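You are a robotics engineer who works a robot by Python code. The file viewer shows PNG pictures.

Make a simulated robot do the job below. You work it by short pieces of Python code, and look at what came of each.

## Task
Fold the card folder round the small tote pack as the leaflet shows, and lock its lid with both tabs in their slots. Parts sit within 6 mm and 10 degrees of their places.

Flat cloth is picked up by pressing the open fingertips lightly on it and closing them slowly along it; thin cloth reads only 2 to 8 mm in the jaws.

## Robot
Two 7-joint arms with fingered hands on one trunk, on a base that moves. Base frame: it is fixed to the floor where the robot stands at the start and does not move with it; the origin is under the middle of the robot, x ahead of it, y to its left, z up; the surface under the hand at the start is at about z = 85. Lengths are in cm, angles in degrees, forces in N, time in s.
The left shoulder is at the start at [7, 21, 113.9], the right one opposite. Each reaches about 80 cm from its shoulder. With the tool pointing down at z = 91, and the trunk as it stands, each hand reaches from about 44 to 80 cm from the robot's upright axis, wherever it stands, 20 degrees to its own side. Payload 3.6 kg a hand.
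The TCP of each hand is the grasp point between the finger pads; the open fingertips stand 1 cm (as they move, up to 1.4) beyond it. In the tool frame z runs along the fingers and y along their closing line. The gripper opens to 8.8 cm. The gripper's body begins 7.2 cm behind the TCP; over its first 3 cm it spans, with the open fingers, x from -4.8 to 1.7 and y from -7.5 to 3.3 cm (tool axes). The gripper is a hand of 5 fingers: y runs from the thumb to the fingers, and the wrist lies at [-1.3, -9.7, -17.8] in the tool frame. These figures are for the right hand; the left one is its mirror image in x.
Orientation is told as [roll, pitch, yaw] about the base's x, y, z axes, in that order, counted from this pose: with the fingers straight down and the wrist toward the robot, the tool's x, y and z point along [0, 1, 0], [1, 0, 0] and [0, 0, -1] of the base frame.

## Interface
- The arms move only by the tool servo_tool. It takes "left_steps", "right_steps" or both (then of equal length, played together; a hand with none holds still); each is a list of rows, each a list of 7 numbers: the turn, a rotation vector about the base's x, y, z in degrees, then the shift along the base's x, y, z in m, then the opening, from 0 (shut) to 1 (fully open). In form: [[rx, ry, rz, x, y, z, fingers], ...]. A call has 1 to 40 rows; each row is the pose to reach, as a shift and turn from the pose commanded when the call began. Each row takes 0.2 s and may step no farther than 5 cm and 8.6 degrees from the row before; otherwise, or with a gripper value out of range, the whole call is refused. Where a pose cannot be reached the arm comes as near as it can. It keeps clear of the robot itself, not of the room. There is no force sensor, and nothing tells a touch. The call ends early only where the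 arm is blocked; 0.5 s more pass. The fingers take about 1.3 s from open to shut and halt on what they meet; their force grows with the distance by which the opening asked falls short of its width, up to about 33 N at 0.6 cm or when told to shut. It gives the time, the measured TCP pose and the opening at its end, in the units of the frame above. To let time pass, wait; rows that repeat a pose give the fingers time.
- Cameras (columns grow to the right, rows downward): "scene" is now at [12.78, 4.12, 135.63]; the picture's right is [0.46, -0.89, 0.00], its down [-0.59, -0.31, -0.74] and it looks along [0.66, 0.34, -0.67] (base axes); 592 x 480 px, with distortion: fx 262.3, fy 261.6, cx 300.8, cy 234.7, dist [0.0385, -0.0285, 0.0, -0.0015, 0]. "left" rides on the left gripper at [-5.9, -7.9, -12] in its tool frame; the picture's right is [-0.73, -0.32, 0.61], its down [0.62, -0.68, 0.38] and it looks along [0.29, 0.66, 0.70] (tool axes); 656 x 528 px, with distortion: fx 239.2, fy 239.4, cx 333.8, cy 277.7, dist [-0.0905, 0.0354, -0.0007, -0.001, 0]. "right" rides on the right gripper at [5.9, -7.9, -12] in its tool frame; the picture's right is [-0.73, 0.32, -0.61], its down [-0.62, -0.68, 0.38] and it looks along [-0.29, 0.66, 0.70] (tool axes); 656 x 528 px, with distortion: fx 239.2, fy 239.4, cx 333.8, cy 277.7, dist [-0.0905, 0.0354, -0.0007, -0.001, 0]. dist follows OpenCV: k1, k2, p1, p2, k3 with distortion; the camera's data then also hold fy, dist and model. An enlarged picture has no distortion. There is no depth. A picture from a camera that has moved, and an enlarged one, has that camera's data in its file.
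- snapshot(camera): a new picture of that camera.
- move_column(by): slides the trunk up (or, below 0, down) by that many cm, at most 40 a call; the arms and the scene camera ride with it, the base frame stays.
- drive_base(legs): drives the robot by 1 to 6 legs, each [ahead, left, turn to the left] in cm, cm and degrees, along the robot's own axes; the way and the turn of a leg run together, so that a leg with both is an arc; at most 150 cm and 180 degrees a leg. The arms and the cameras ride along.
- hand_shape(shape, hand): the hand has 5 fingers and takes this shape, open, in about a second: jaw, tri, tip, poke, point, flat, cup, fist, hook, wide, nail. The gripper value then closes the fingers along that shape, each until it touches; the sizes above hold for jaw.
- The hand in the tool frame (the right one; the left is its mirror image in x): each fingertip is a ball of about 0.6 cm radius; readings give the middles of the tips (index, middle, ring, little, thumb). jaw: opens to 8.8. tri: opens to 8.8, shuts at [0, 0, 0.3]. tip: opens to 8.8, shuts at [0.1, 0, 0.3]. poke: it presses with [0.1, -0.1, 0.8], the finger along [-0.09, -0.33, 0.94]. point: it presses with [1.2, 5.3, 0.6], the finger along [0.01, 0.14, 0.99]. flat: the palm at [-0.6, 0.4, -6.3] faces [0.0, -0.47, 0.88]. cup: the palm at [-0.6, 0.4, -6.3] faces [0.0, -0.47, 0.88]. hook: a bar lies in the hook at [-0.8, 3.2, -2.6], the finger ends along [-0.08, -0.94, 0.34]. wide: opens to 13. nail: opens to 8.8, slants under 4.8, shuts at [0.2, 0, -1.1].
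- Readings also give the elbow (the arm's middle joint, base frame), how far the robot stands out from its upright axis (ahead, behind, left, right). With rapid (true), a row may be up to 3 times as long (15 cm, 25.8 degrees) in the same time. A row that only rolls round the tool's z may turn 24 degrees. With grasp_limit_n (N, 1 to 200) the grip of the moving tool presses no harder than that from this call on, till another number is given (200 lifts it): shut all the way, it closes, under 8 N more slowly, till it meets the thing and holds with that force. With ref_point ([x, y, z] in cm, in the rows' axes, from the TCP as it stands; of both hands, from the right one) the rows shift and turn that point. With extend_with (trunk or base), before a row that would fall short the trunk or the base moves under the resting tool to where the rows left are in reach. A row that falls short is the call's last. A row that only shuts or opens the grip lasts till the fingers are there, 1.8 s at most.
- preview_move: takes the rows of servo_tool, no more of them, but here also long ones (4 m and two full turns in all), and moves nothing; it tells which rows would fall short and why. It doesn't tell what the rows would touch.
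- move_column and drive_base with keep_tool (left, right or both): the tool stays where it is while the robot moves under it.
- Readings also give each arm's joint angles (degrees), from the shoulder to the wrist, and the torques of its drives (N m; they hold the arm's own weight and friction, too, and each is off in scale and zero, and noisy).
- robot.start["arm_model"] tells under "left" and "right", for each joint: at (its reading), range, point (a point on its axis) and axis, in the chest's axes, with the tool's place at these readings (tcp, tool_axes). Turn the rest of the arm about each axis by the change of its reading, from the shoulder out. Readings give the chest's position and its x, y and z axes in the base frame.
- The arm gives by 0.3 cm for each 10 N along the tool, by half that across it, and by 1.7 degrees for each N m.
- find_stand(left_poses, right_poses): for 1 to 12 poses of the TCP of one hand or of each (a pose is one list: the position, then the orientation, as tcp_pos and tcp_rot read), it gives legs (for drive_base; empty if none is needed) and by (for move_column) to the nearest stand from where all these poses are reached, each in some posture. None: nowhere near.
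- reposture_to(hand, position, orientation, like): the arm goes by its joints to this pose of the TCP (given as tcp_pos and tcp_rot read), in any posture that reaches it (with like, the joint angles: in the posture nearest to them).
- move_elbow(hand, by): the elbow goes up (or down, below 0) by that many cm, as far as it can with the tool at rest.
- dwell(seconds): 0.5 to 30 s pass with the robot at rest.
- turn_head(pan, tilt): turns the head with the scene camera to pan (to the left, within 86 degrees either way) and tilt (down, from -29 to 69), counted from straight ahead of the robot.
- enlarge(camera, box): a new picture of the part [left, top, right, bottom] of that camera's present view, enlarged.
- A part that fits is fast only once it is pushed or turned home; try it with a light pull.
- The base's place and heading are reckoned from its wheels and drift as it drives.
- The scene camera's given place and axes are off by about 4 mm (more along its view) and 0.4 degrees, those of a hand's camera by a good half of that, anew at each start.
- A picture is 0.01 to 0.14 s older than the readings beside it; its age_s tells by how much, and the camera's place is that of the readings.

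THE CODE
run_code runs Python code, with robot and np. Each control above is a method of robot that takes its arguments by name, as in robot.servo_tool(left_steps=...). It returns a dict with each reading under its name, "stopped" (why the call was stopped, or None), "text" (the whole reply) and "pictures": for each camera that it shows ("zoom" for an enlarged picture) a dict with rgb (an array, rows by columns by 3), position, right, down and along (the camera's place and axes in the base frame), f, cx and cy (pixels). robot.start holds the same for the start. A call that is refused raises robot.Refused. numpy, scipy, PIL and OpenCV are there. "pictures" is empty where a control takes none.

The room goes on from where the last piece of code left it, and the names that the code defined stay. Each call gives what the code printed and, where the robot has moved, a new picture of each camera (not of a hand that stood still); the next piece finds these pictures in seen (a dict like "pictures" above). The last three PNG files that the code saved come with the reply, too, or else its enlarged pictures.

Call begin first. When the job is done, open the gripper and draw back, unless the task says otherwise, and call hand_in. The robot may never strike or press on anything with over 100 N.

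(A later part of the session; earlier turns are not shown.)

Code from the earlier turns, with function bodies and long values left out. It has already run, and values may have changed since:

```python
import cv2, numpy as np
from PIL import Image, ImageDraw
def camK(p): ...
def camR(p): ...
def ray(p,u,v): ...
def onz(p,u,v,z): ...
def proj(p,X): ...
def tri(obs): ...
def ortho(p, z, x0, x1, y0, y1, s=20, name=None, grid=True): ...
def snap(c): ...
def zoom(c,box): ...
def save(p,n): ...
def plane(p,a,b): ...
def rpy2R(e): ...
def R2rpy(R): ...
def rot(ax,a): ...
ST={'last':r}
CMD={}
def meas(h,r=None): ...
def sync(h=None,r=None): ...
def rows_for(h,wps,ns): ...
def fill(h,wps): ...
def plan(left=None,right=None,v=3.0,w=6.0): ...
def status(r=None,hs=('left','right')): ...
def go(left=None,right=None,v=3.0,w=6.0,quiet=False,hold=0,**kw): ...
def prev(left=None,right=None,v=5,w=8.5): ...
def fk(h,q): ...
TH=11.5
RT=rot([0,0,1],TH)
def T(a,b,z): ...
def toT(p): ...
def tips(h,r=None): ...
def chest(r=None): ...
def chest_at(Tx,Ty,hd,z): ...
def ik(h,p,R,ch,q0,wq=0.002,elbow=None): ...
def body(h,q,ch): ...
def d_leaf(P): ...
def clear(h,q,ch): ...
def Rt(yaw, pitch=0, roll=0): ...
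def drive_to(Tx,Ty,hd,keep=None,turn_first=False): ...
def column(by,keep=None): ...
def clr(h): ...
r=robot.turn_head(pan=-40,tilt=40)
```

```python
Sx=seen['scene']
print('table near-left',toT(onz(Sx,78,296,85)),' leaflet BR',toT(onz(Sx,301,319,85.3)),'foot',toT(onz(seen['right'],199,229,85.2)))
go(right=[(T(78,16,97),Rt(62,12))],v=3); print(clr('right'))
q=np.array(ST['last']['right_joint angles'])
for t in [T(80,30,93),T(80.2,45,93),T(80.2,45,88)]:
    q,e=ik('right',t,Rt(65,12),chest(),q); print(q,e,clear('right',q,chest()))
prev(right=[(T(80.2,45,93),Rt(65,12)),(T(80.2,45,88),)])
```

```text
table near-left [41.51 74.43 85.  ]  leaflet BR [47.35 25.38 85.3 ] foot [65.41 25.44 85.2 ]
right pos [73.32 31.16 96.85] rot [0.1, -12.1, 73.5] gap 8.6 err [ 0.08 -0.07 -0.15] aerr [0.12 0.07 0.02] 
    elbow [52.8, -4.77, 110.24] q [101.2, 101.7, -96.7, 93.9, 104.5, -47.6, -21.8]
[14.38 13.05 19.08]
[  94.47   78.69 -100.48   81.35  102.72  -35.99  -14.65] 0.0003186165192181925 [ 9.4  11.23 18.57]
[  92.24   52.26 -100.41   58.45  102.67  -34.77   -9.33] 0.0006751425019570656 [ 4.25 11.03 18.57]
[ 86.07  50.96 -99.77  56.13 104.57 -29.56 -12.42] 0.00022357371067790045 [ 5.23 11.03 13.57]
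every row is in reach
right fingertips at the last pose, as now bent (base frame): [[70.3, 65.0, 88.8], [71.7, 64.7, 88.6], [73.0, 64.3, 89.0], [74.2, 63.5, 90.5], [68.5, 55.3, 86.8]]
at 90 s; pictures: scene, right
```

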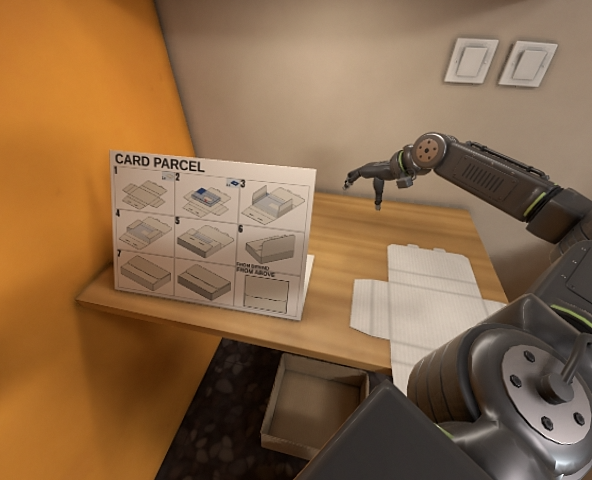

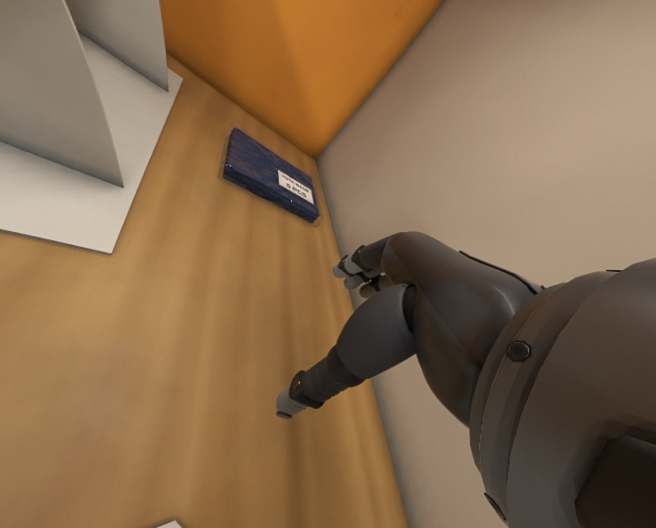

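```python
r=drive_to(7,12,63,keep='right'); print(clr('right'))
go(right=[(T(80,30,94),Rt(68,12))],v=3); print(clr('right'))
go(right=[(T(80.7,38,92),Rt(68,12))],v=2); print(clr('right'))
Zp=snap('right')
def orthoT(p,z,x0,x1,y0,y1,s=20,name=None,step=5,marks=()):
    xs=x1-np.arange(int((x1-x0)*s))/s; ys=y1-np.arange(int((y1-y0)*s))/s
    YY,XX=np.meshgrid(ys,xs)
    pts=np.stack([XX.ravel(),YY.ravel(),np.full(XX.size,z)],1)@RT.T
    uv=proj(p,pts).reshape(XX.shape+(2,)).astype(np.float32)
    cc=(pts-np.array(p['position']))@np.array(p['along']); bad=(cc/np.linalg.norm(pts-np.array(p['position']),axis=1)<0.35).reshape(XX.shape); uv[bad]=-10
    im=cv2.remap(np.array(p['rgb']),uv[...,0],uv[...,1],cv2.INTER_CUBIC).copy()
    ov=im.copy()
    for x in range(int(np.ceil(x0/step))*step,int(x1)+1,step):
        r_=int(round((x1-x)*s)); cv2.line(ov,(0,r_),(im.shape[1],r_),(0,160,255),1)
    for y in range(int(np.ceil(y0/step))*step,int(y1)+1,step):
        c_=int(round((y1-y)*s)); cv2.line(ov,(c_,0),(c_,im.shape[0]),(0,160,255),1)
    im=cv2.addWeighted(im,.65,ov,.35,0)
    for x in range(int(np.ceil(x0/step))*step,int(x1)+1,step): cv2.putText(im,str(x),(2,int(round((x1-x)*s))-2),0,0.4,(255,0,0),1)
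    for y in range(int(np.ceil(y0/step))*step,int(y1)+1,step): cv2.putText(im,str(y),(int(round((y1-y)*s))+2,10),0,0.4,(255,0,0),1)
    for m in marks:
        cv2.circle(im,(int(round((y1-m[1])*s)),int(round((x1-m[0])*s))),3,(255,0,0),1)
    if name: Image.fromarray(im).save(name)
    return im
orthoT(Zp,87.9,66,98,35,62,22,'o1.png')
```

```text
drive None [ 6.99 11.89  0.  ] 63.099999999999994
[14.71 12.75 17.34]
right pos [72.47 45.38 93.93] rot [-0.1, -12.0, 79.6] gap 8.6 err [ 0.06  0.03 -0.07] aerr [-0.02 -0.1   0.08] 
    elbow [56.16, 6.67, 110.62] q [98.2, 93.8, -100.5, 84.6, 106.3, -40.6, -22.3]
[ 9.54 11.15 19.55]
right pos [71.69 53.35 92.26] rot [-0.1, -12.1, 79.5] gap 8.6 err [0.19 0.02 0.26] aerr [ 0.08 -0.11 -0.02] 
    elbow [57.1, 14.19, 110.94] q [93.8, 80.0, -100.9, 74.7, 106.6, -35.4, -18.7]
[ 9.14 10.32 17.89]
at 95 s; pictures: scene, right, left, o1.png
```

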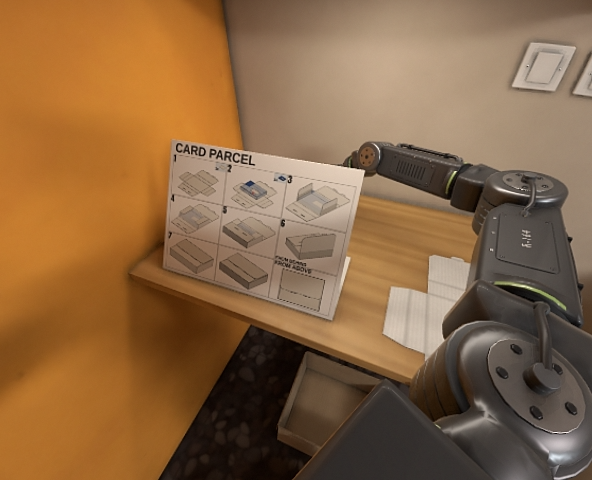

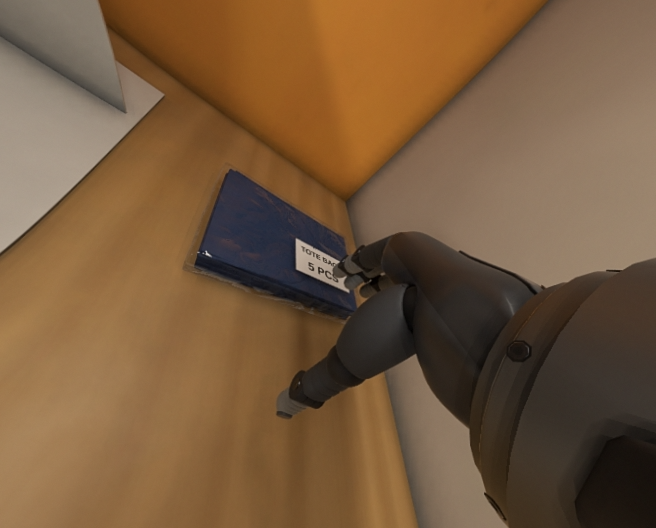

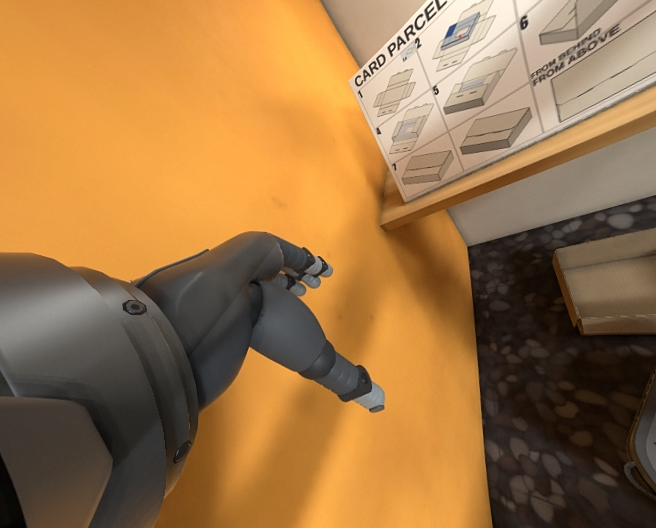

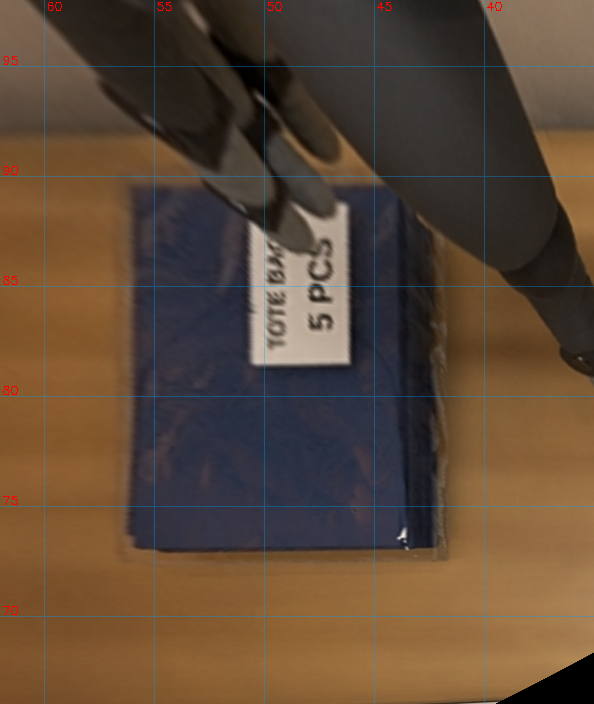

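```python
def jac_force(h,dtau,r=None):
    r=r or ST['last']; q=np.array(r[h+'_joint angles']); c,Rc=chest(r); pp,RR,pts,ax=fk(h,q)
    J=np.array([np.cross(ax[i],(pp-pts[i])/100) for i in range(7)])
    F=np.linalg.lstsq(J,-np.array(dtau),rcond=None)[0]; return Rc@F
go(right=[(T(79,45.2,91),),(T(79,45.2,88.8),)],v=2); print(clr('right'))
t0=np.array(ST['last']['right_joint torques'])
for zz in [88.4,88.1,87.8,87.6,87.4,87.2,87.0,86.8]:
    r=go(right=[(T(79,45.2,zz),)],quiet=True)
    print(zz,toT(r['right_tcp_pos']),r['right_tcp_rot'],tips('right')[:,2],jac_force('right',np.array(r['right_joint torques'])-t0))
    if r['right_tcp_pos'][2]-zz>0.3: break
```

```text
right pos [68.34 60.1  89.47] rot [0.0, -11.4, 79.5] gap 8.6 err [-0.06  0.06  0.67] aerr [-0.59  0.11 -0.  ] 
    elbow [56.8, 20.15, 110.81] q [92.6, 68.3, -106.1, 68.8, 104.3, -29.4, -10.9]
[ 5.4  12.23 15.03]
88.4 [79.02 45.39 89.31] [-0.1, -11.1, 79.7] [90.16 89.93 90.33 91.76 88.22] [0.5  0.31 3.82]
at 98 s; pictures: scene, right
```

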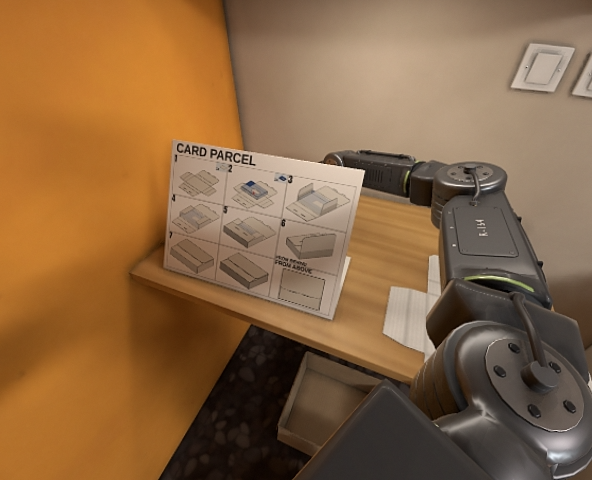

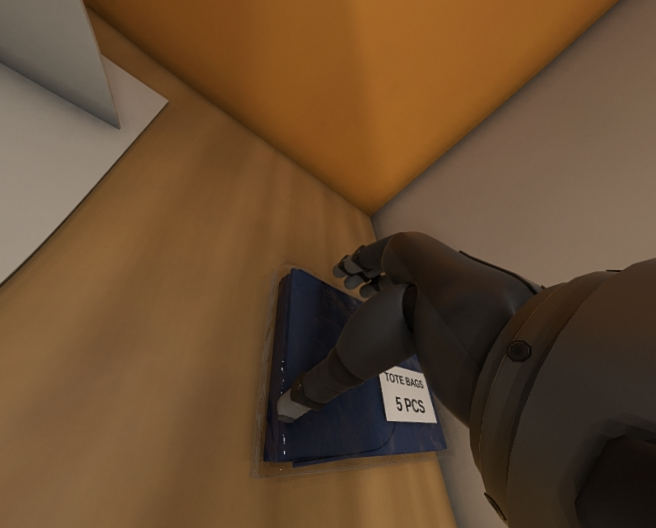

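```python
Zq=seen['right']
print(Zq['position'],Zp['position'],toT(tips('right')))
orthoT(Zq,87.9,66,98,28,62,20,'o1.png',marks=toT(tips('right')))
save(zoom('right',[230,230,470,490]),'a1.png')
```

```text
[60.57 51.37 99.56] [ 63.98  44.5  102.31] [[80.33 50.15 90.16]
 [81.69 49.72 89.93]
 [82.98 49.1  90.33]
 [84.1  48.04 91.76]
 [77.2  40.74 88.22]]
at 98 s; pictures: o1.png, a1.png
```

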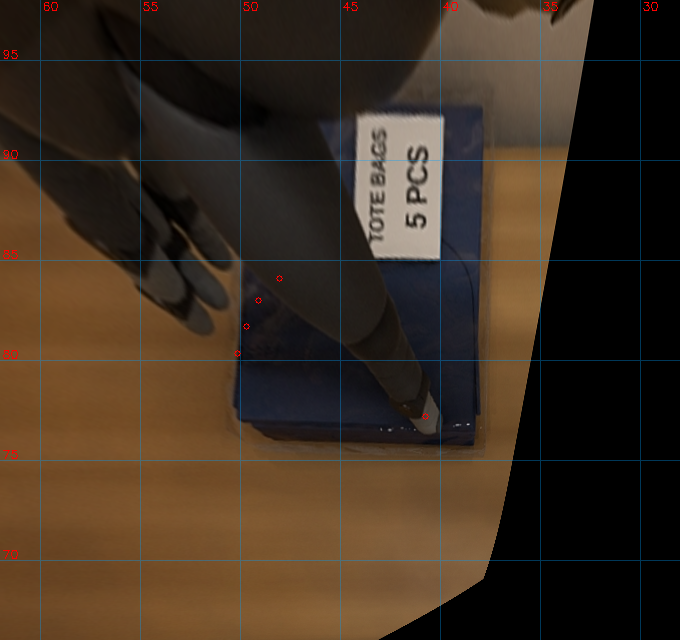

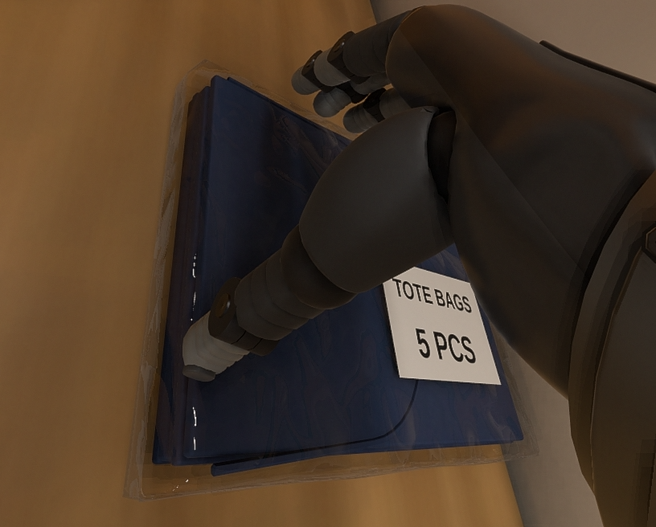

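```python
print(toT(onz(Zp,163,95,85.2)),toT(onz(Zq,168,100,85.2)))
print(toT(onz(Zp,347,201,85)),toT(onz(Zq,371,215,85)))
print(Zp['age_s'],Zq['age_s'],ST['last']['robot x, y, heading'])
print(ST['last']['text'])
Zr=snap('right'); orthoT(Zr,85,55,100,28,80,14,'o1.png'); orthoT(Zp,85,55,100,28,80,14,'o2.png')
```

```text
[63.75 67.2  85.2 ] [63.66 67.11 85.2 ]
[96.73 75.34 85.  ] [96.21 75.04 85.  ]
0.044 0.045 [4.48, 13.05, 74.5]
time_s: 97.8
left_tcp_pos: [-9.31, 54.56, 109.92]
left_tcp_rot: [0.0, -10.3, 44.4]
left_finger_gap: 8.77
left_shape: jaw
left_fingertips: [[-0.53, 4.9, 0.16], [0.97, 4.96, 0.2], [2.3, 4.95, -0.06], [3.62, 4.76, -1.6], [0.04, -5.01, 0.15]]
left_joint angles: [56.6, 91.1, -18.9, 139.9, 101.1, -69.5, 25.1]
left_joint torques: [4.37, 3.78, 4.53, -3.18, -0.26, 0.47, 0.02]
left_elbow: [-43.22, 35.73, 113.13]
right_tcp_pos: [68.38, 60.23, 89.31]
right_tcp_rot: [-0.1, -11.1, 79.7]
right_finger_gap: 8.6
right_shape: jaw
right_fingertips: [[0.55, 4.98, 0.11], [-0.87, 5.04, 0.36], [-2.3, 5.02, -0.05], [-3.74, 4.74, -1.56], [-0.04, -5.11, 0.11]]
right_joint angles: [92.4, 67.7, -106.0, 68.0, 104.7, -29.9, -11.3]
right_joint torques: [3.47, -0.62, -1.05, -0.15, -0.31, -1.19, -0.21]
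right_elbow: [56.47, 20.46, 110.83]
right joints allow a turn about the tool's z of: [0.0, 0.0]
trunk travel left (down, up): [-64.6, 29.4]
robot x, y, heading: [4.48, 13.05, 74.5]
stands out: [68.7, 26.7, 58.5, 56.4]
chest position: [4.23, 13.25, 110.91]
chest axes: [[0.2698, 0.9629, -0.0004], [-0.9629, 0.2698, -0.0015], [-0.0013, 0.0008, 1.0]]
head pan, tilt: [-40.0, 40.0]
at 98 s; pictures: o1.png, o2.png
```

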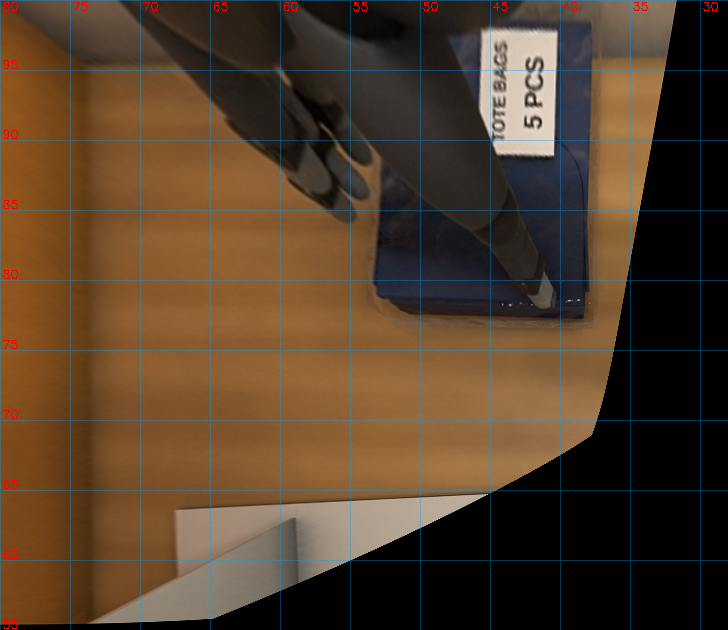

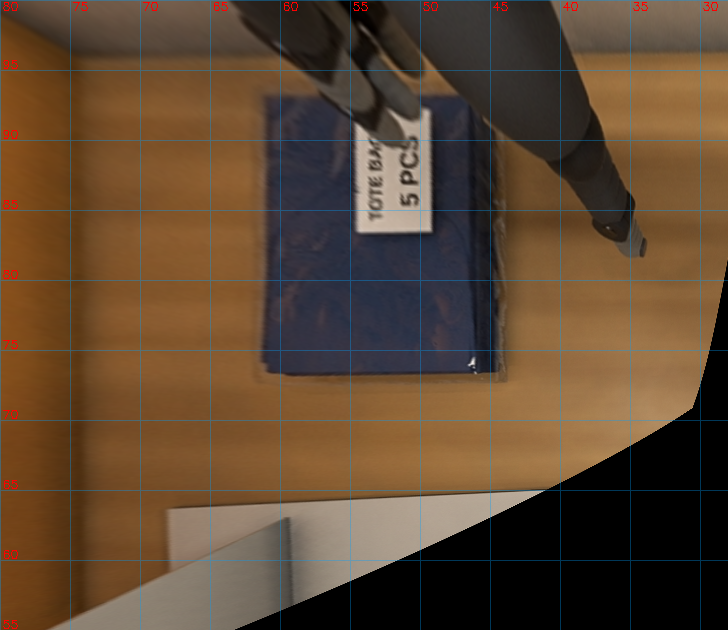

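```python
go(right=[(T(79,45.2,92),),(T(83,40,93),Rt(64,0))],v=2); print(clr('right'))
Zr=snap('right'); orthoT(Zr,87.7,66,98,28,62,20,'o1.png',marks=toT(tips('right')))
q=np.array(ST['last']['right_joint angles'])
for t in [T(84.5,44,92),T(84.5,44,88.5)]:
    q,e=ik('right',t,Rt(64,0),chest(),q); print(q,e,clear('right',q,chest()))
```

```text
right pos [73.44 55.72 93.07] rot [-0.1, -0.2, 75.5] gap 8.6 err [ 0.08 -0.02  0.07] aerr [ 0.17 -0.15 -0.  ] 
    elbow [56.35, 21.47, 112.56] q [97.7, 66.7, -103.2, 56.2, 105.5, -50.3, -15.9]
[ 6.29  7.71 20.32]
[ 92.32  53.98 -99.72  36.59 111.34 -51.8  -24.25] 0.0014324526206543117 [ 1.    6.32 19.98]
[ 87.57  53.14 -98.71  35.02 113.5  -48.4  -26.48] 0.00019101458924641778 [ 1.11  6.32 16.48]
at 100 s; pictures: scene, right, o1.png
```

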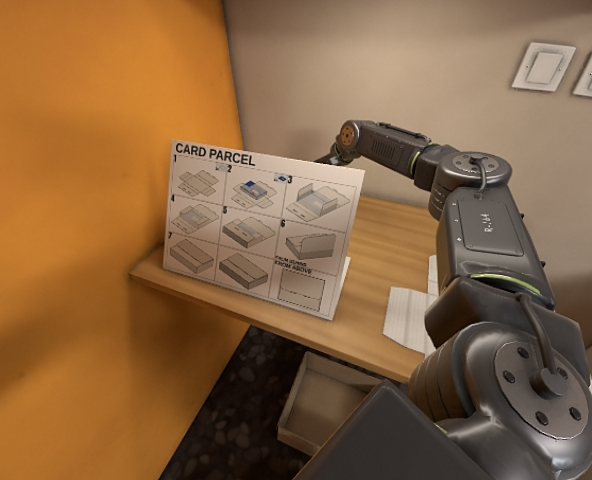

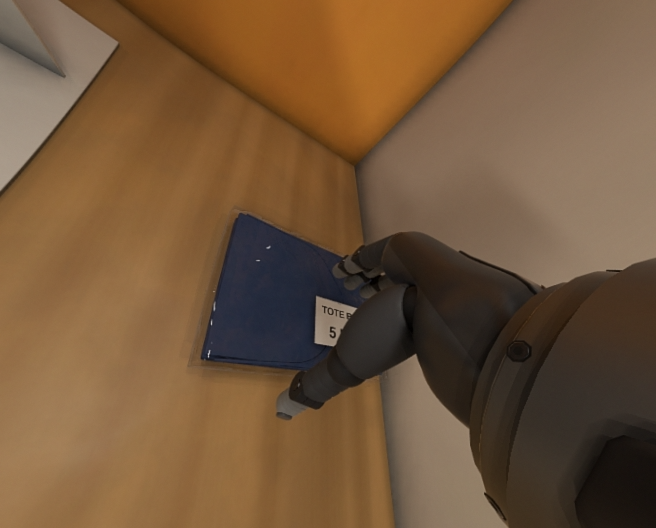

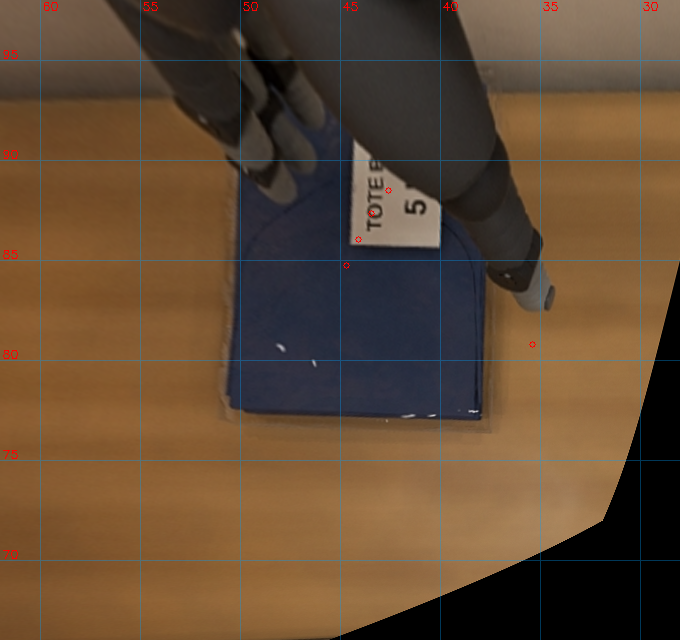

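```python
go(right=[(T(82.8,39.2,91),Rt(68,11)),(T(82.8,39.2,88.5),)],v=2); print(clr('right'))
t0=np.array(ST['last']['right_joint torques'])
for zz in [88.0,87.7,87.5,87.3,87.1,86.9]:
    r=go(right=[(T(82.8,39.2,zz),)],quiet=True)
    F=jac_force('right',np.array(r['right_joint torques'])-t0)
    print(zz,toT(r['right_tcp_pos']),r['right_tcp_rot'],tips('right')[:,2],F)
    if F[2]>4.5: break
save(snap('right'),'a1.png')
go(right=[(T(79.5,25,zz),)],v=1.0); print(clr('right'))
Zr=snap('right'); orthoT(Zr,87.6,66,98,14,48,16,'o1.png',marks=toT(tips('right')))
```

```text
right pos [73.26 55.01 88.52] rot [-0.1, -10.9, 79.6] gap 8.6 err [-0.06  0.09  0.02] aerr [-0.12 -0.08  0.08] 
    elbow [57.32, 17.44, 110.18] q [87.7, 73.4, -101.3, 63.8, 116.8, -32.5, -28.7]
[ 9.52  8.46 14.23]
88.0 [82.75 39.32 88.13] [-0.1, -10.9, 79.6] [88.96 88.73 89.13 90.56 87.04] [-0.65 -0.51  1.24]
87.7 [82.91 39.32 87.73] [-0.1, -10.9, 79.5] [88.56 88.33 88.73 90.16 86.64] [-0.72 -0.65  2.07]
87.5 [82.89 39.32 87.69] [-0.1, -11.1, 79.5] [88.54 88.41 88.71 90.14 86.58] [1.37 1.63 2.3 ]
87.3 [82.84 39.18 87.69] [-0.2, -11.5, 79.4] [88.57 88.49 88.75 90.18 86.55] [1.48 1.89 4.29]
87.1 [82.76 39.34 87.54] [-0.1, -11.7, 79.5] [88.44 88.31 88.61 90.04 86.39] [1.01 1.97 5.96]
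right pos [72.94 40.64 87.21] rot [-0.1, -11.1, 79.6] gap 8.71 err [0.02 0.29 0.11] aerr [ 0.08 -0.11  0.08] 
    elbow [55.52, 4.24, 110.81] q [85.2, 98.4, -100.8, 85.5, 119.2, -30.7, -36.5]
[13.26 11.72 13.09]
at 108 s; pictures: scene, right, a1.png, o1.png
```

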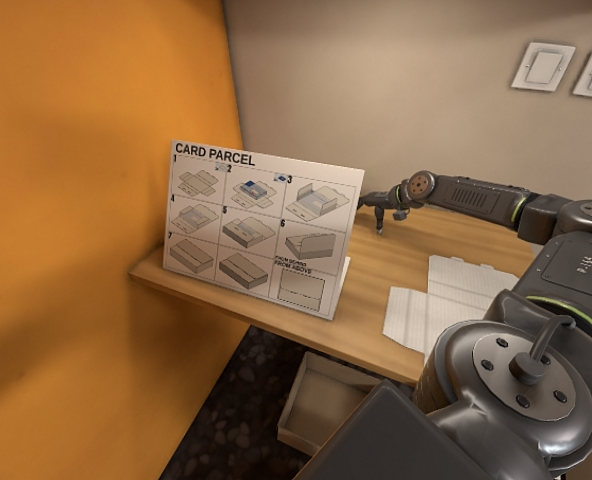

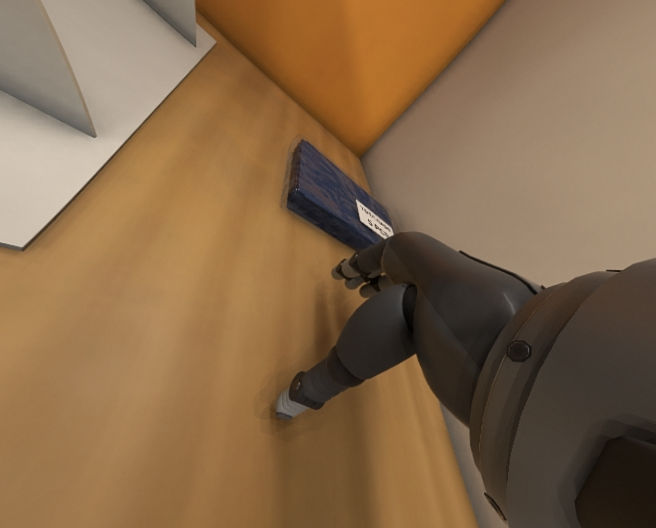

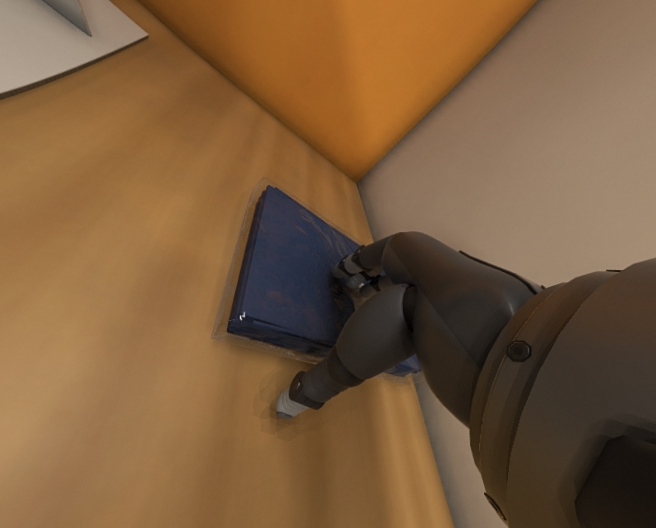

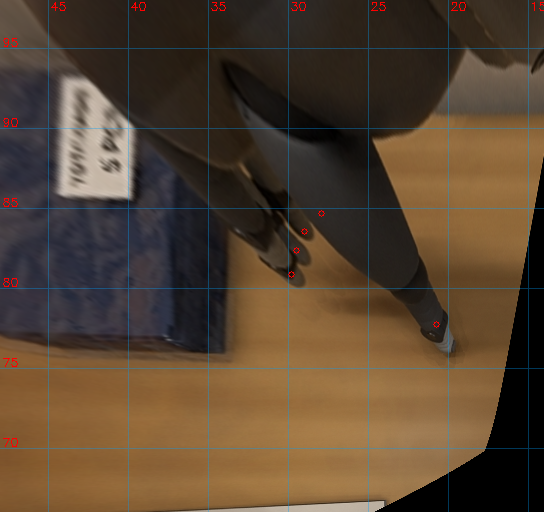

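```python
go(right=[(T(78,22,96),Rt(68,11))],v=2)
SH={}; ims=[]
for s in ['hook','flat','cup','point','poke','nail','tip','tri']:
    r=robot.hand_shape(shape=s,hand='right'); ST['last']=r; CMD['right'][2]=1.0
    SH[s]=np.array(r['right_fingertips']); print(s,r['right_finger_gap'],r['right_fingertips'])
    ims.append(snap('scene')['rgb'][130:260,330:490])
im=np.vstack([np.hstack(ims[:4]),np.hstack(ims[4:])]); Image.fromarray(cv2.resize(im,None,fx=2,fy=2,interpolation=cv2.INTER_CUBIC)).save('a1.png')
```

```text
right pos [72.08 37.29 96.04] rot [-0.1, -11.1, 79.6] gap 8.71 err [0.03 0.18 0.04] aerr [ 0.08 -0.11  0.08] 
    elbow [54.02, 0.42, 111.34] q [89.6, 106.6, -88.4, 92.8, 109.6, -46.3, -26.7]
hook 4.0 [[0.72, 2.91, -1.36], [-0.91, 3.15, -0.73], [-2.45, 2.81, -1.26], [-4.01, 2.19, -2.28], [3.98, 4.21, -3.46]]
flat 8.05 [[1.04, 7.89, -1.91], [-0.93, 8.52, -1.31], [-2.66, 7.81, -1.5], [-4.59, 6.14, -2.8], [3.35, 4.65, -3.97]]
cup 5.97 [[1.64, 8.21, -2.25], [-0.82, 9.19, -2.03], [-3.15, 8.27, -2.23], [-5.34, 6.42, -3.32], [4.27, 3.73, -2.92]]
point 0.01 [[1.13, 5.08, 0.27], [-0.84, -0.55, -4.56], [-2.2, -0.97, -4.68], [-3.13, -0.96, -4.95], [1.51, 2.85, -2.22]]
poke 0.01 [[0.17, 0.37, 0.33], [-0.79, -0.34, -3.68], [-2.09, -0.57, -4.19], [-3.23, -0.67, -4.71], [0.86, 0.24, -3.15]]
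nail 7.97 [[0.1, 4.71, 0.36], [-0.77, -0.27, -3.92], [-2.11, -0.56, -4.6], [-3.12, -0.68, -5.11], [0.06, -4.78, 0.11]]
tip 8.13 [[0.09, 4.77, 0.26], [-0.77, -0.27, -3.92], [-2.11, -0.56, -4.6], [-3.12, -0.68, -5.11], [0.13, -5.0, 0.09]]
tri 8.54 [[0.75, 4.85, 0.38], [-0.68, 4.69, 0.3], [-2.11, -0.56, -4.6], [-3.12, -0.68, -5.11], [0.13, -5.0, 0.09]]
at 120 s; pictures: scene, right, a1.png
```

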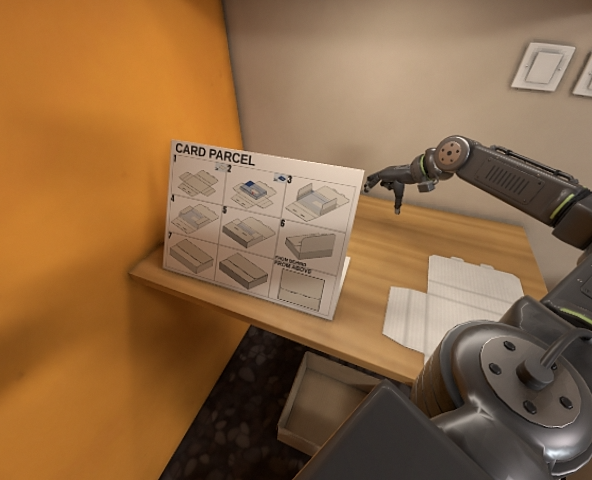

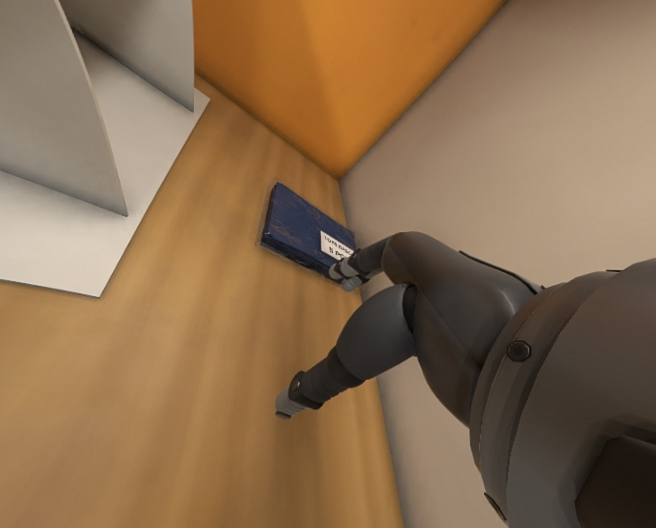

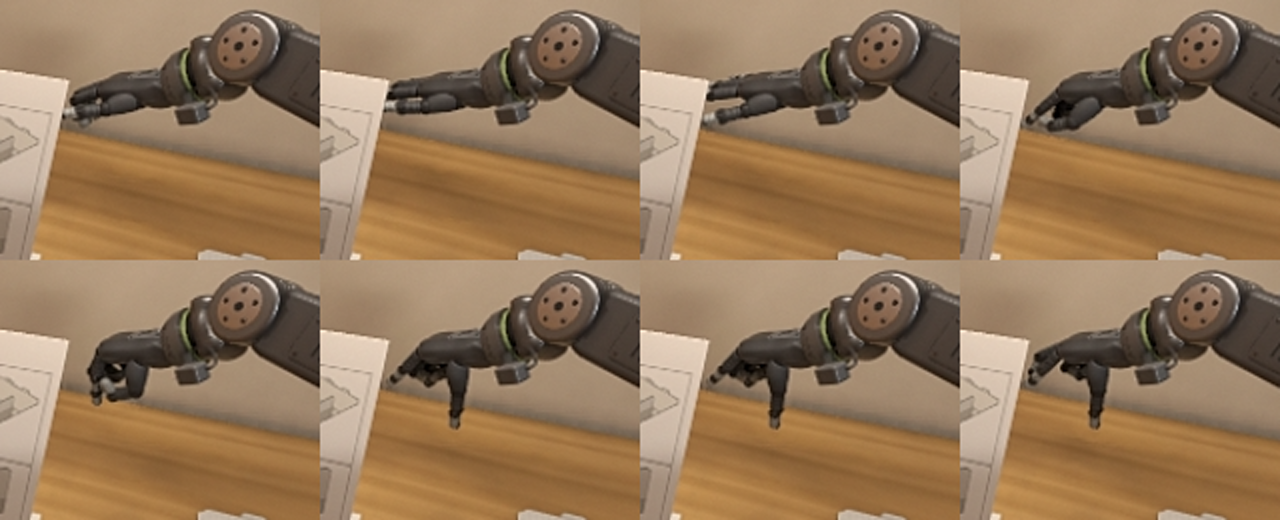

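```python
r=robot.hand_shape(shape='hook',hand='right'); ST['last']=r
def tcp_for(h,tipT,R,tip):
    # TCP so that the tool-frame point `tip` lies at desk point tipT
    return T(*tipT)-R@np.array(tip,float)
mid=SH['hook'][1]
Rh=Rt(72,20)
q=np.array(ST['last']['right_joint angles'])
for t in [(84,40,90),(84,53,90),(84,53,86.1)]:
    q,e=ik('right',tcp_for('right',t,Rh,mid),Rh,chest(),q); print(q,e,clear('right',q,chest()))
go(right=[(tcp_for('right',(84,42,91),Rh,mid),Rh)],v=2.5); print(clr('right'))
go(right=[(tcp_for('right',(84,53,90.5),Rh,mid),Rh)],v=2); print(clr('right'))
Zr=snap('right'); orthoT(Zr,87.6,66,98,30,62,18,'o1.png',marks=toT(tips('right')))
```

```text
[ 71.81  79.02 -85.58  68.13 132.14 -26.74 -48.69] 0.0017739312558717906 [12.14  9.32 11.83]
[ 78.07  54.85 -88.42  43.48 128.23 -29.41 -45.04] 0.00100554548151046 [ 2.34  9.32 11.83]
[ 71.77  51.5  -83.36  37.78 132.76 -28.82 -53.22] 0.0006697310747115643 [1.77 9.32 7.93]
right pos [72.78 55.46 89.36] rot [0.3, -20.0, 83.2] gap 3.99 err [0.05 0.15 0.12] aerr [ 0.03  0.28 -0.2 ] 
    elbow [57.45, 15.82, 108.98] q [80.6, 76.6, -93.8, 66.8, 130.9, -26.6, -45.2]
[10.85  9.13 13.12]
right pos [70.72 66.13 88.94] rot [0.0, -20.2, 83.3] gap 3.99 err [0.18 0.04 0.2 ] aerr [ 0.2  -0.02 -0.2 ] 
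    elbow [54.39, 26.49, 108.01] q [81.7, 55.8, -94.7, 44.9, 132.4, -28.2, -45.3]
[ 2.43  9.04 12.61]
at 126 s; pictures: scene, right, o1.png
```

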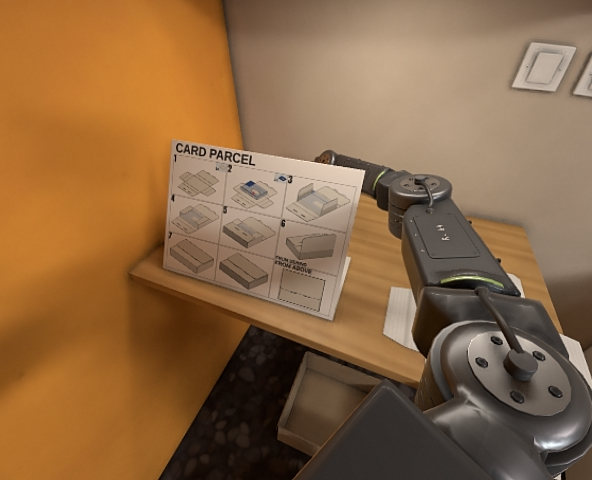

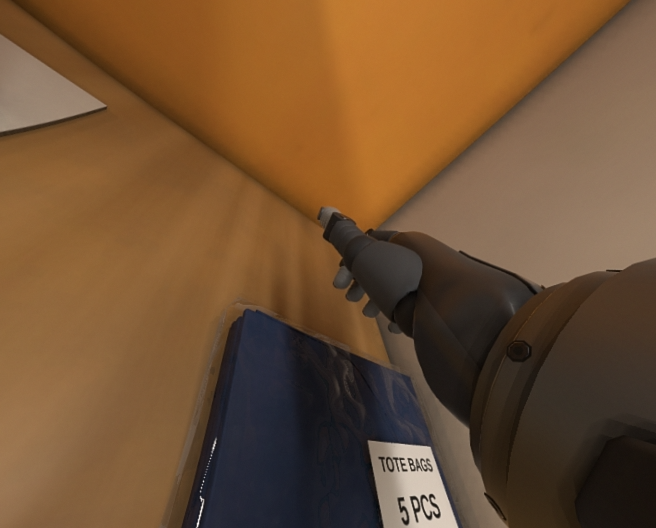

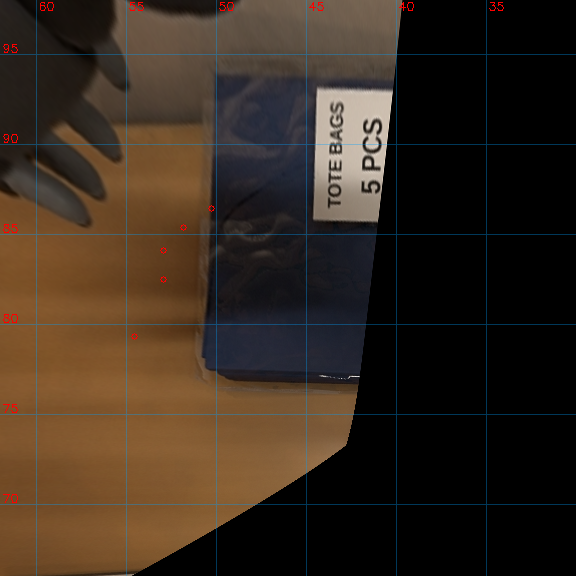

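```python
q=np.array(ST['last']['right_joint angles'])
for yaw,pt in [(80,20),(86,20),(86,25),(92,25)]:
  Rh=Rt(yaw,pt)
  for t in [(84,53.3,86.2)]:
    p=tcp_for('right',t,Rh,mid)
    q2,e=ik('right',p,Rh,chest(),q); print(yaw,pt,q2,round(e,2),clear('right',q2,chest()),toT(p+SH['hook']@Rh.T)[3])
```

```text
80 20 [ 73.55  40.07 -81.31  11.52 145.83 -46.84 -75.74] 0.16 [-3.68  9.26  8.06] [86.8  51.35 87.33]
86 20 [ 74.12  40.78 -85.35  11.2  151.5  -51.2  -80.98] 1.47 [-3.4   9.71  8.25] [86.99 51.66 87.33]
86 25 [ 71.67  41.21 -81.48  11.17 156.38 -50.75 -86.7 ] 1.4 [-3.07  9.67  6.7 ] [86.99 51.56 87.2 ]
92 25 [ 71.8   41.86 -80.73  11.13 155.82 -55.33 -89.82] 2.86 [-2.8   9.65  7.  ] [87.15 51.88 87.2 ]
at 126 s; pictures: none, as the robot has not moved
```

```python
q=np.array(ST['last']['right_joint angles'])
for yaw,pt,ro in [(72,20,-14),(76,20,-14),(80,20,-14),(76,15,-12),(72,15,-12)]:
  Rh=Rt(yaw,pt,ro)
  for t in [(84,53.0,86.4)]:
    p=tcp_for('right',t,Rh,mid)
    q2,e=ik('right',p,Rh,chest(),q); print(yaw,pt,ro,q2,round(e,2),clear('right',q2,chest()),'cam',toT(p+Rh@[5.9,-7.9,-12]));print(toT(p+SH['hook']@Rh.T).ravel())
```

```text
72 20 -14 [  93.81   52.18 -131.07   54.84  133.74   -2.92  -33.59] 0.0 [ 0.11 10.08  7.83] cam [70.93 42.99 91.35]
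[82.26 53.25 86.52 84.   53.   86.4  85.11 51.99 87.12 85.99 50.6  88.19 79.01 55.14 88.14]
76 20 -14 [  81.89   55.44 -106.29   51.53  123.8   -11.71  -40.65] 0.0 [ 2.21 10.    7.83] cam [71.66 42.1  91.35]
[82.25 53.13 86.52 84.   53.   86.4  85.17 52.07 87.12 86.15 50.74 88.19 78.88 54.79 88.14]
80 20 -14 [ 75.55  55.09 -93.49  47.37 129.15 -18.29 -55.37] 0.0 [2.75 9.92 7.83] cam [72.45 41.27 91.35]
[82.24 53.01 86.52 84.   53.   86.4  85.24 52.15 87.12 86.3  50.9  88.19 78.76 54.43 88.14]
76 15 -12 [  83.15   53.36 -105.64   47.22  122.03  -20.04  -39.03] 0.0 [1.18 9.83 9.45] cam [72.08 42.41 92.82]
[82.25 53.12 86.61 84.   53.   86.4  85.22 52.13 87.12 86.27 50.9  88.24 78.95 54.87 88.27]
72 15 -12 [  89.04   52.74 -117.66   50.78  116.39  -14.9   -23.88] 0.0 [0.37 9.89 9.45] cam [71.37 43.27 92.82]
[82.27 53.24 86.61 84.   53.   86.4  85.16 52.05 87.12 86.12 50.75 88.24 79.1  55.22 88.27]
at 126 s; pictures: none, as the robot has not moved
```

```python
Rh=Rt(79,20,-14)
hk=lambda t,R=None: tcp_for('right',t,Rh if R is None else R,mid)
go(right=[(hk((84.2,53.1,90.3)),Rh)],v=1.5,w=3); print(clr('right'))
go(right=[(hk((84.2,53.1,86.4)),Rh)],v=1.0); print(clr('right'),toT(tips('right')).ravel())
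save(snap('right'),'a1.png')
go(right=[(hk((83.2,43,86.4)),Rh)],v=1.0); print(clr('right'),toT(tips('right')).ravel())
Zr=snap('right'); orthoT(Zr,87.6,66,98,20,55,18,'o1.png',marks=toT(tips('right')))
```

```text
right pos [71.33 66.32 88.43] rot [-13.8, -20.0, 90.4] gap 3.99 err [0.09 0.15 0.08] aerr [-0.    0.19 -0.03] 
    elbow [54.84, 25.96, 108.34] q [83.6, 57.2, -99.9, 51.1, 122.3, -19.5, -44.3]
[ 2.62  9.49 11.87]
right pos [71.12 66.27 84.56] rot [-13.7, -20.0, 90.3] gap 3.99 err [-0.12  0.1   0.11] aerr [-0.    0.28 -0.1 ] 
    elbow [54.13, 26.52, 106.25] q [76.8, 55.1, -95.3, 47.5, 128.5, -17.6, -52.9]
[2.56 9.67 7.99] [82.36 53.12 86.65 83.98 53.18 86.64 85.25 52.16 87.21 86.1  50.7  88.4  78.68 54.7  88.22]
right pos [72.28 56.27 84.56] rot [-14.0, -20.1, 90.4] gap 4.0 err [0.01 0.19 0.11] aerr [ 0.1  0.  -0.1] 
    elbow [57.09, 16.47, 108.62] q [79.5, 74.8, -102.1, 70.7, 129.7, -11.7, -53.7]
[10.15 10.61  7.86] [81.49 43.09 86.65 83.11 43.15 86.65 84.38 42.12 87.22 85.23 40.67 88.41 77.81 44.67 88.2 ]
at 131 s; pictures: scene, right, a1.png, o1.png
```

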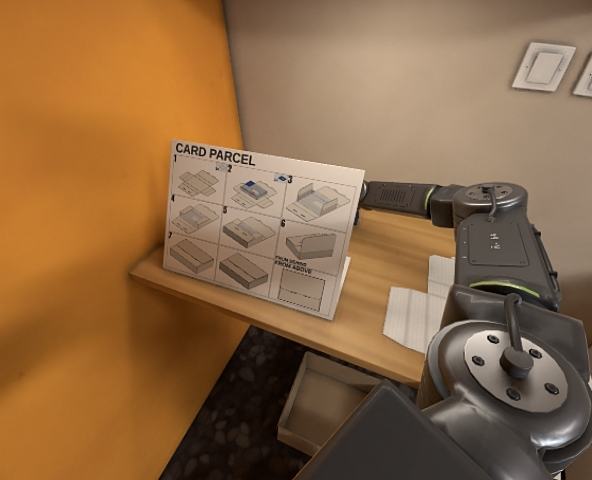

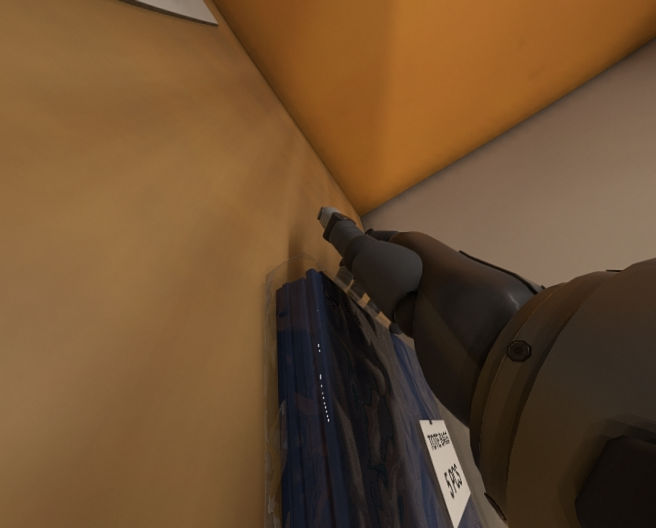

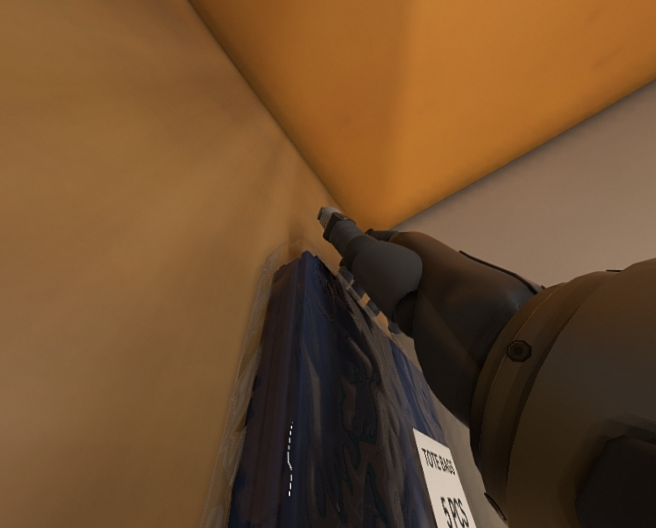

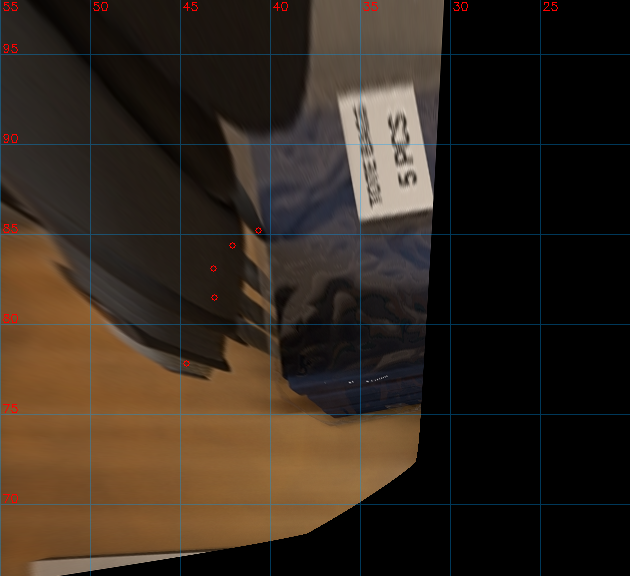

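```python
def simpush(pose,rb,dirs,c=6.2):
    x,y,th=pose; out=[]
    for d,L in dirs:
        d=np.array(d,float); d/=np.linalg.norm(d)
        for i in range(int(L*10)):
            Rm=rot([0,0,1],th)[:2,:2]; rx,ry=Rm@rb; vp=d*0.1; D=c*c+rx*rx+ry*ry
            vx=((c*c+rx*rx)*vp[0]+rx*ry*vp[1])/D; vy=(rx*ry*vp[0]+(c*c+ry*ry)*vp[1])/D; w=(rx*vy-ry*vx)/c/c
            x+=vx;y+=vy;th+=np.degrees(w)
            if i%20==19 or i==0:
                cs=np.array([[9.45,6.8],[9.45,-6.8],[-9.45,6.8],[-9.45,-6.8]])@Rm.T+[x,y]
                fb=Rm.T@[vx,vy]
                print('c',np.array([x,y,th]),'contact',np.array([x+rx,y+ry]),'xmax %.1f xmin %.1f'%(cs[:,0].max(),cs[:,0].min()),'fric %.2f'%(fb[0]/-fb[1]))
simpush((84.7,34,10),np.array([6.5,6.8]),[((-0.45,-0.9),10),((-0.5,-0.87),14)])
```

```text
c [84.65 33.92  9.95] contact [89.87 41.74] xmax 95.1 xmin 74.2 fric -0.89
c [83.65 32.32  8.87] contact [89.02 40.04] xmax 94.0 xmin 73.3 fric -0.88
c [82.58 30.65  7.56] contact [88.12 38.25] xmax 92.9 xmin 72.3 fric -0.86
c [81.49 29.01  6.04] contact [87.23 36.47] xmax 91.6 xmin 71.4 fric -0.85
c [80.37 27.4   4.29] contact [86.33 34.68] xmax 90.3 xmin 70.4 fric -0.83
c [79.22 25.83  2.26] contact [85.43 32.89] xmax 88.9 xmin 69.5 fric -0.81
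c [79.16 25.75  2.18] contact [85.39 32.8 ] xmax 88.9 xmin 69.4 fric -0.84
c [78.   24.3   0.44] contact [84.44 31.16] xmax 87.5 xmin 68.5 fric -0.83
c [76.76 22.8  -1.67] contact [83.44 29.43] xmax 86.4 xmin 67.1 fric -0.81
c [75.49 21.36 -4.1 ] contact [82.44 27.69] xmax 85.4 xmin 65.6 fric -0.79
c [74.19 19.97 -6.89] contact [81.44 25.96] xmax 84.4 xmin 64.0 fric -0.76
c [ 72.87  18.65 -10.1 ] contact [80.45 24.23] xmax 83.4 xmin 62.4 fric -0.73
c [ 71.53  17.42 -13.77] contact [79.45 22.5 ] xmax 82.3 xmin 60.8 fric -0.69
c [ 70.19  16.28 -17.96] contact [78.45 20.77] xmax 81.3 xmin 59.1 fric -0.65
at 131 s; pictures: none, as the robot has not moved
```

```python
Rh=Rt(72,20,-14)
go(right=[(hk((83.2,45.5,86.5)),Rh),(hk((89.0,45.5,86.5)),Rh)],v=1.5); print(clr('right'))
go(right=[(hk((89.0,43.5,86.4)),Rh),(hk((85.5,32,86.4)),Rt(62,20,-14))],v=1.0); print(clr('right'),toT(tips('right')).ravel())
Zr=snap('right'); orthoT(Zr,87.6,66,98,10,45,18,'o1.png',marks=toT(tips('right')))
```

```text
right pos [77.19 60.06 84.65] rot [-13.7, -20.1, 83.4] gap 4.0 err [0.05 0.28 0.1 ] aerr [0.13 0.27 0.  ] 
    elbow [55.67, 22.53, 106.84] q [76.1, 62.9, -96.6, 48.8, 133.6, -16.3, -55.7]
[6.84 4.84 7.94]
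right pos [76.44 46.03 84.66] rot [-13.9, -20.0, 73.3] gap 3.99 err [0.04 0.17 0.21] aerr [ 0.03  0.09 -0.17] 
    elbow [56.55, 8.29, 109.87] q [100.5, 90.0, -125.0, 84.9, 47.9, -10.3, 33.0]
[13.91  8.31  7.94] [84.25 32.29 86.75 85.81 31.87 86.74 86.72 30.52 87.31 87.19 28.69 88.46 81.19 34.88 88.3 ]
at 137 s; pictures: scene, right, o1.png
```

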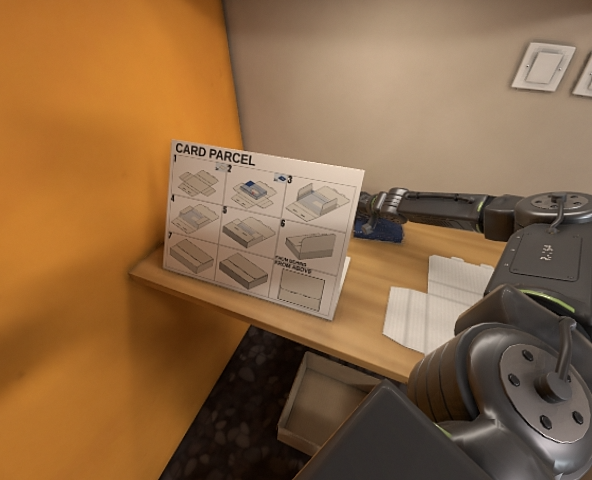

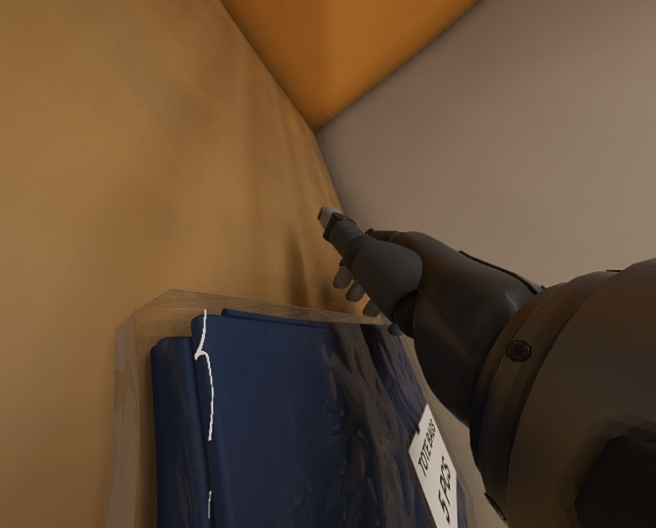

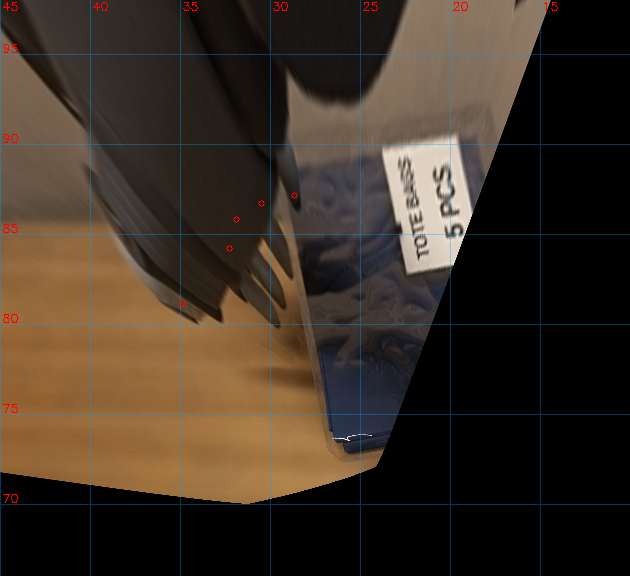

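```python
p,R,g=CMD['right']
go(right=[(p+T(0.5,1.2,0),),(p+T(0.5,1.2,8),),(T(80,12,97),Rt(40,15))],v=2.5)
r=drive_to(7,8,35,keep='right'); print(clr('right'))
r=robot.hand_shape(shape='poke',hand='right'); ST['last']=r
r=robot.turn_head(pan=-20,tilt=38); ST['last']=r
Zs=snap('scene'); Zr=snap('right')
orthoT(Zr,87.6,62,98,0,40,18,'o1.png',marks=toT(tips('right')))
```

```text
right pos [75.92 27.75 97.02] rot [0.0, -15.2, 51.5] gap 4.0 err [-0.08  0.04  0.02] aerr [ 0.16 -0.12 -0.  ] 
    elbow [49.46, -6.1, 107.15] q [105.8, 122.4, -95.1, 103.1, 80.0, -47.9, 4.5]
drive None [7.19 8.54 0.  ] 34.4
[15.07 11.03 21.21]
at 149 s; pictures: scene, right, left, o1.png
```

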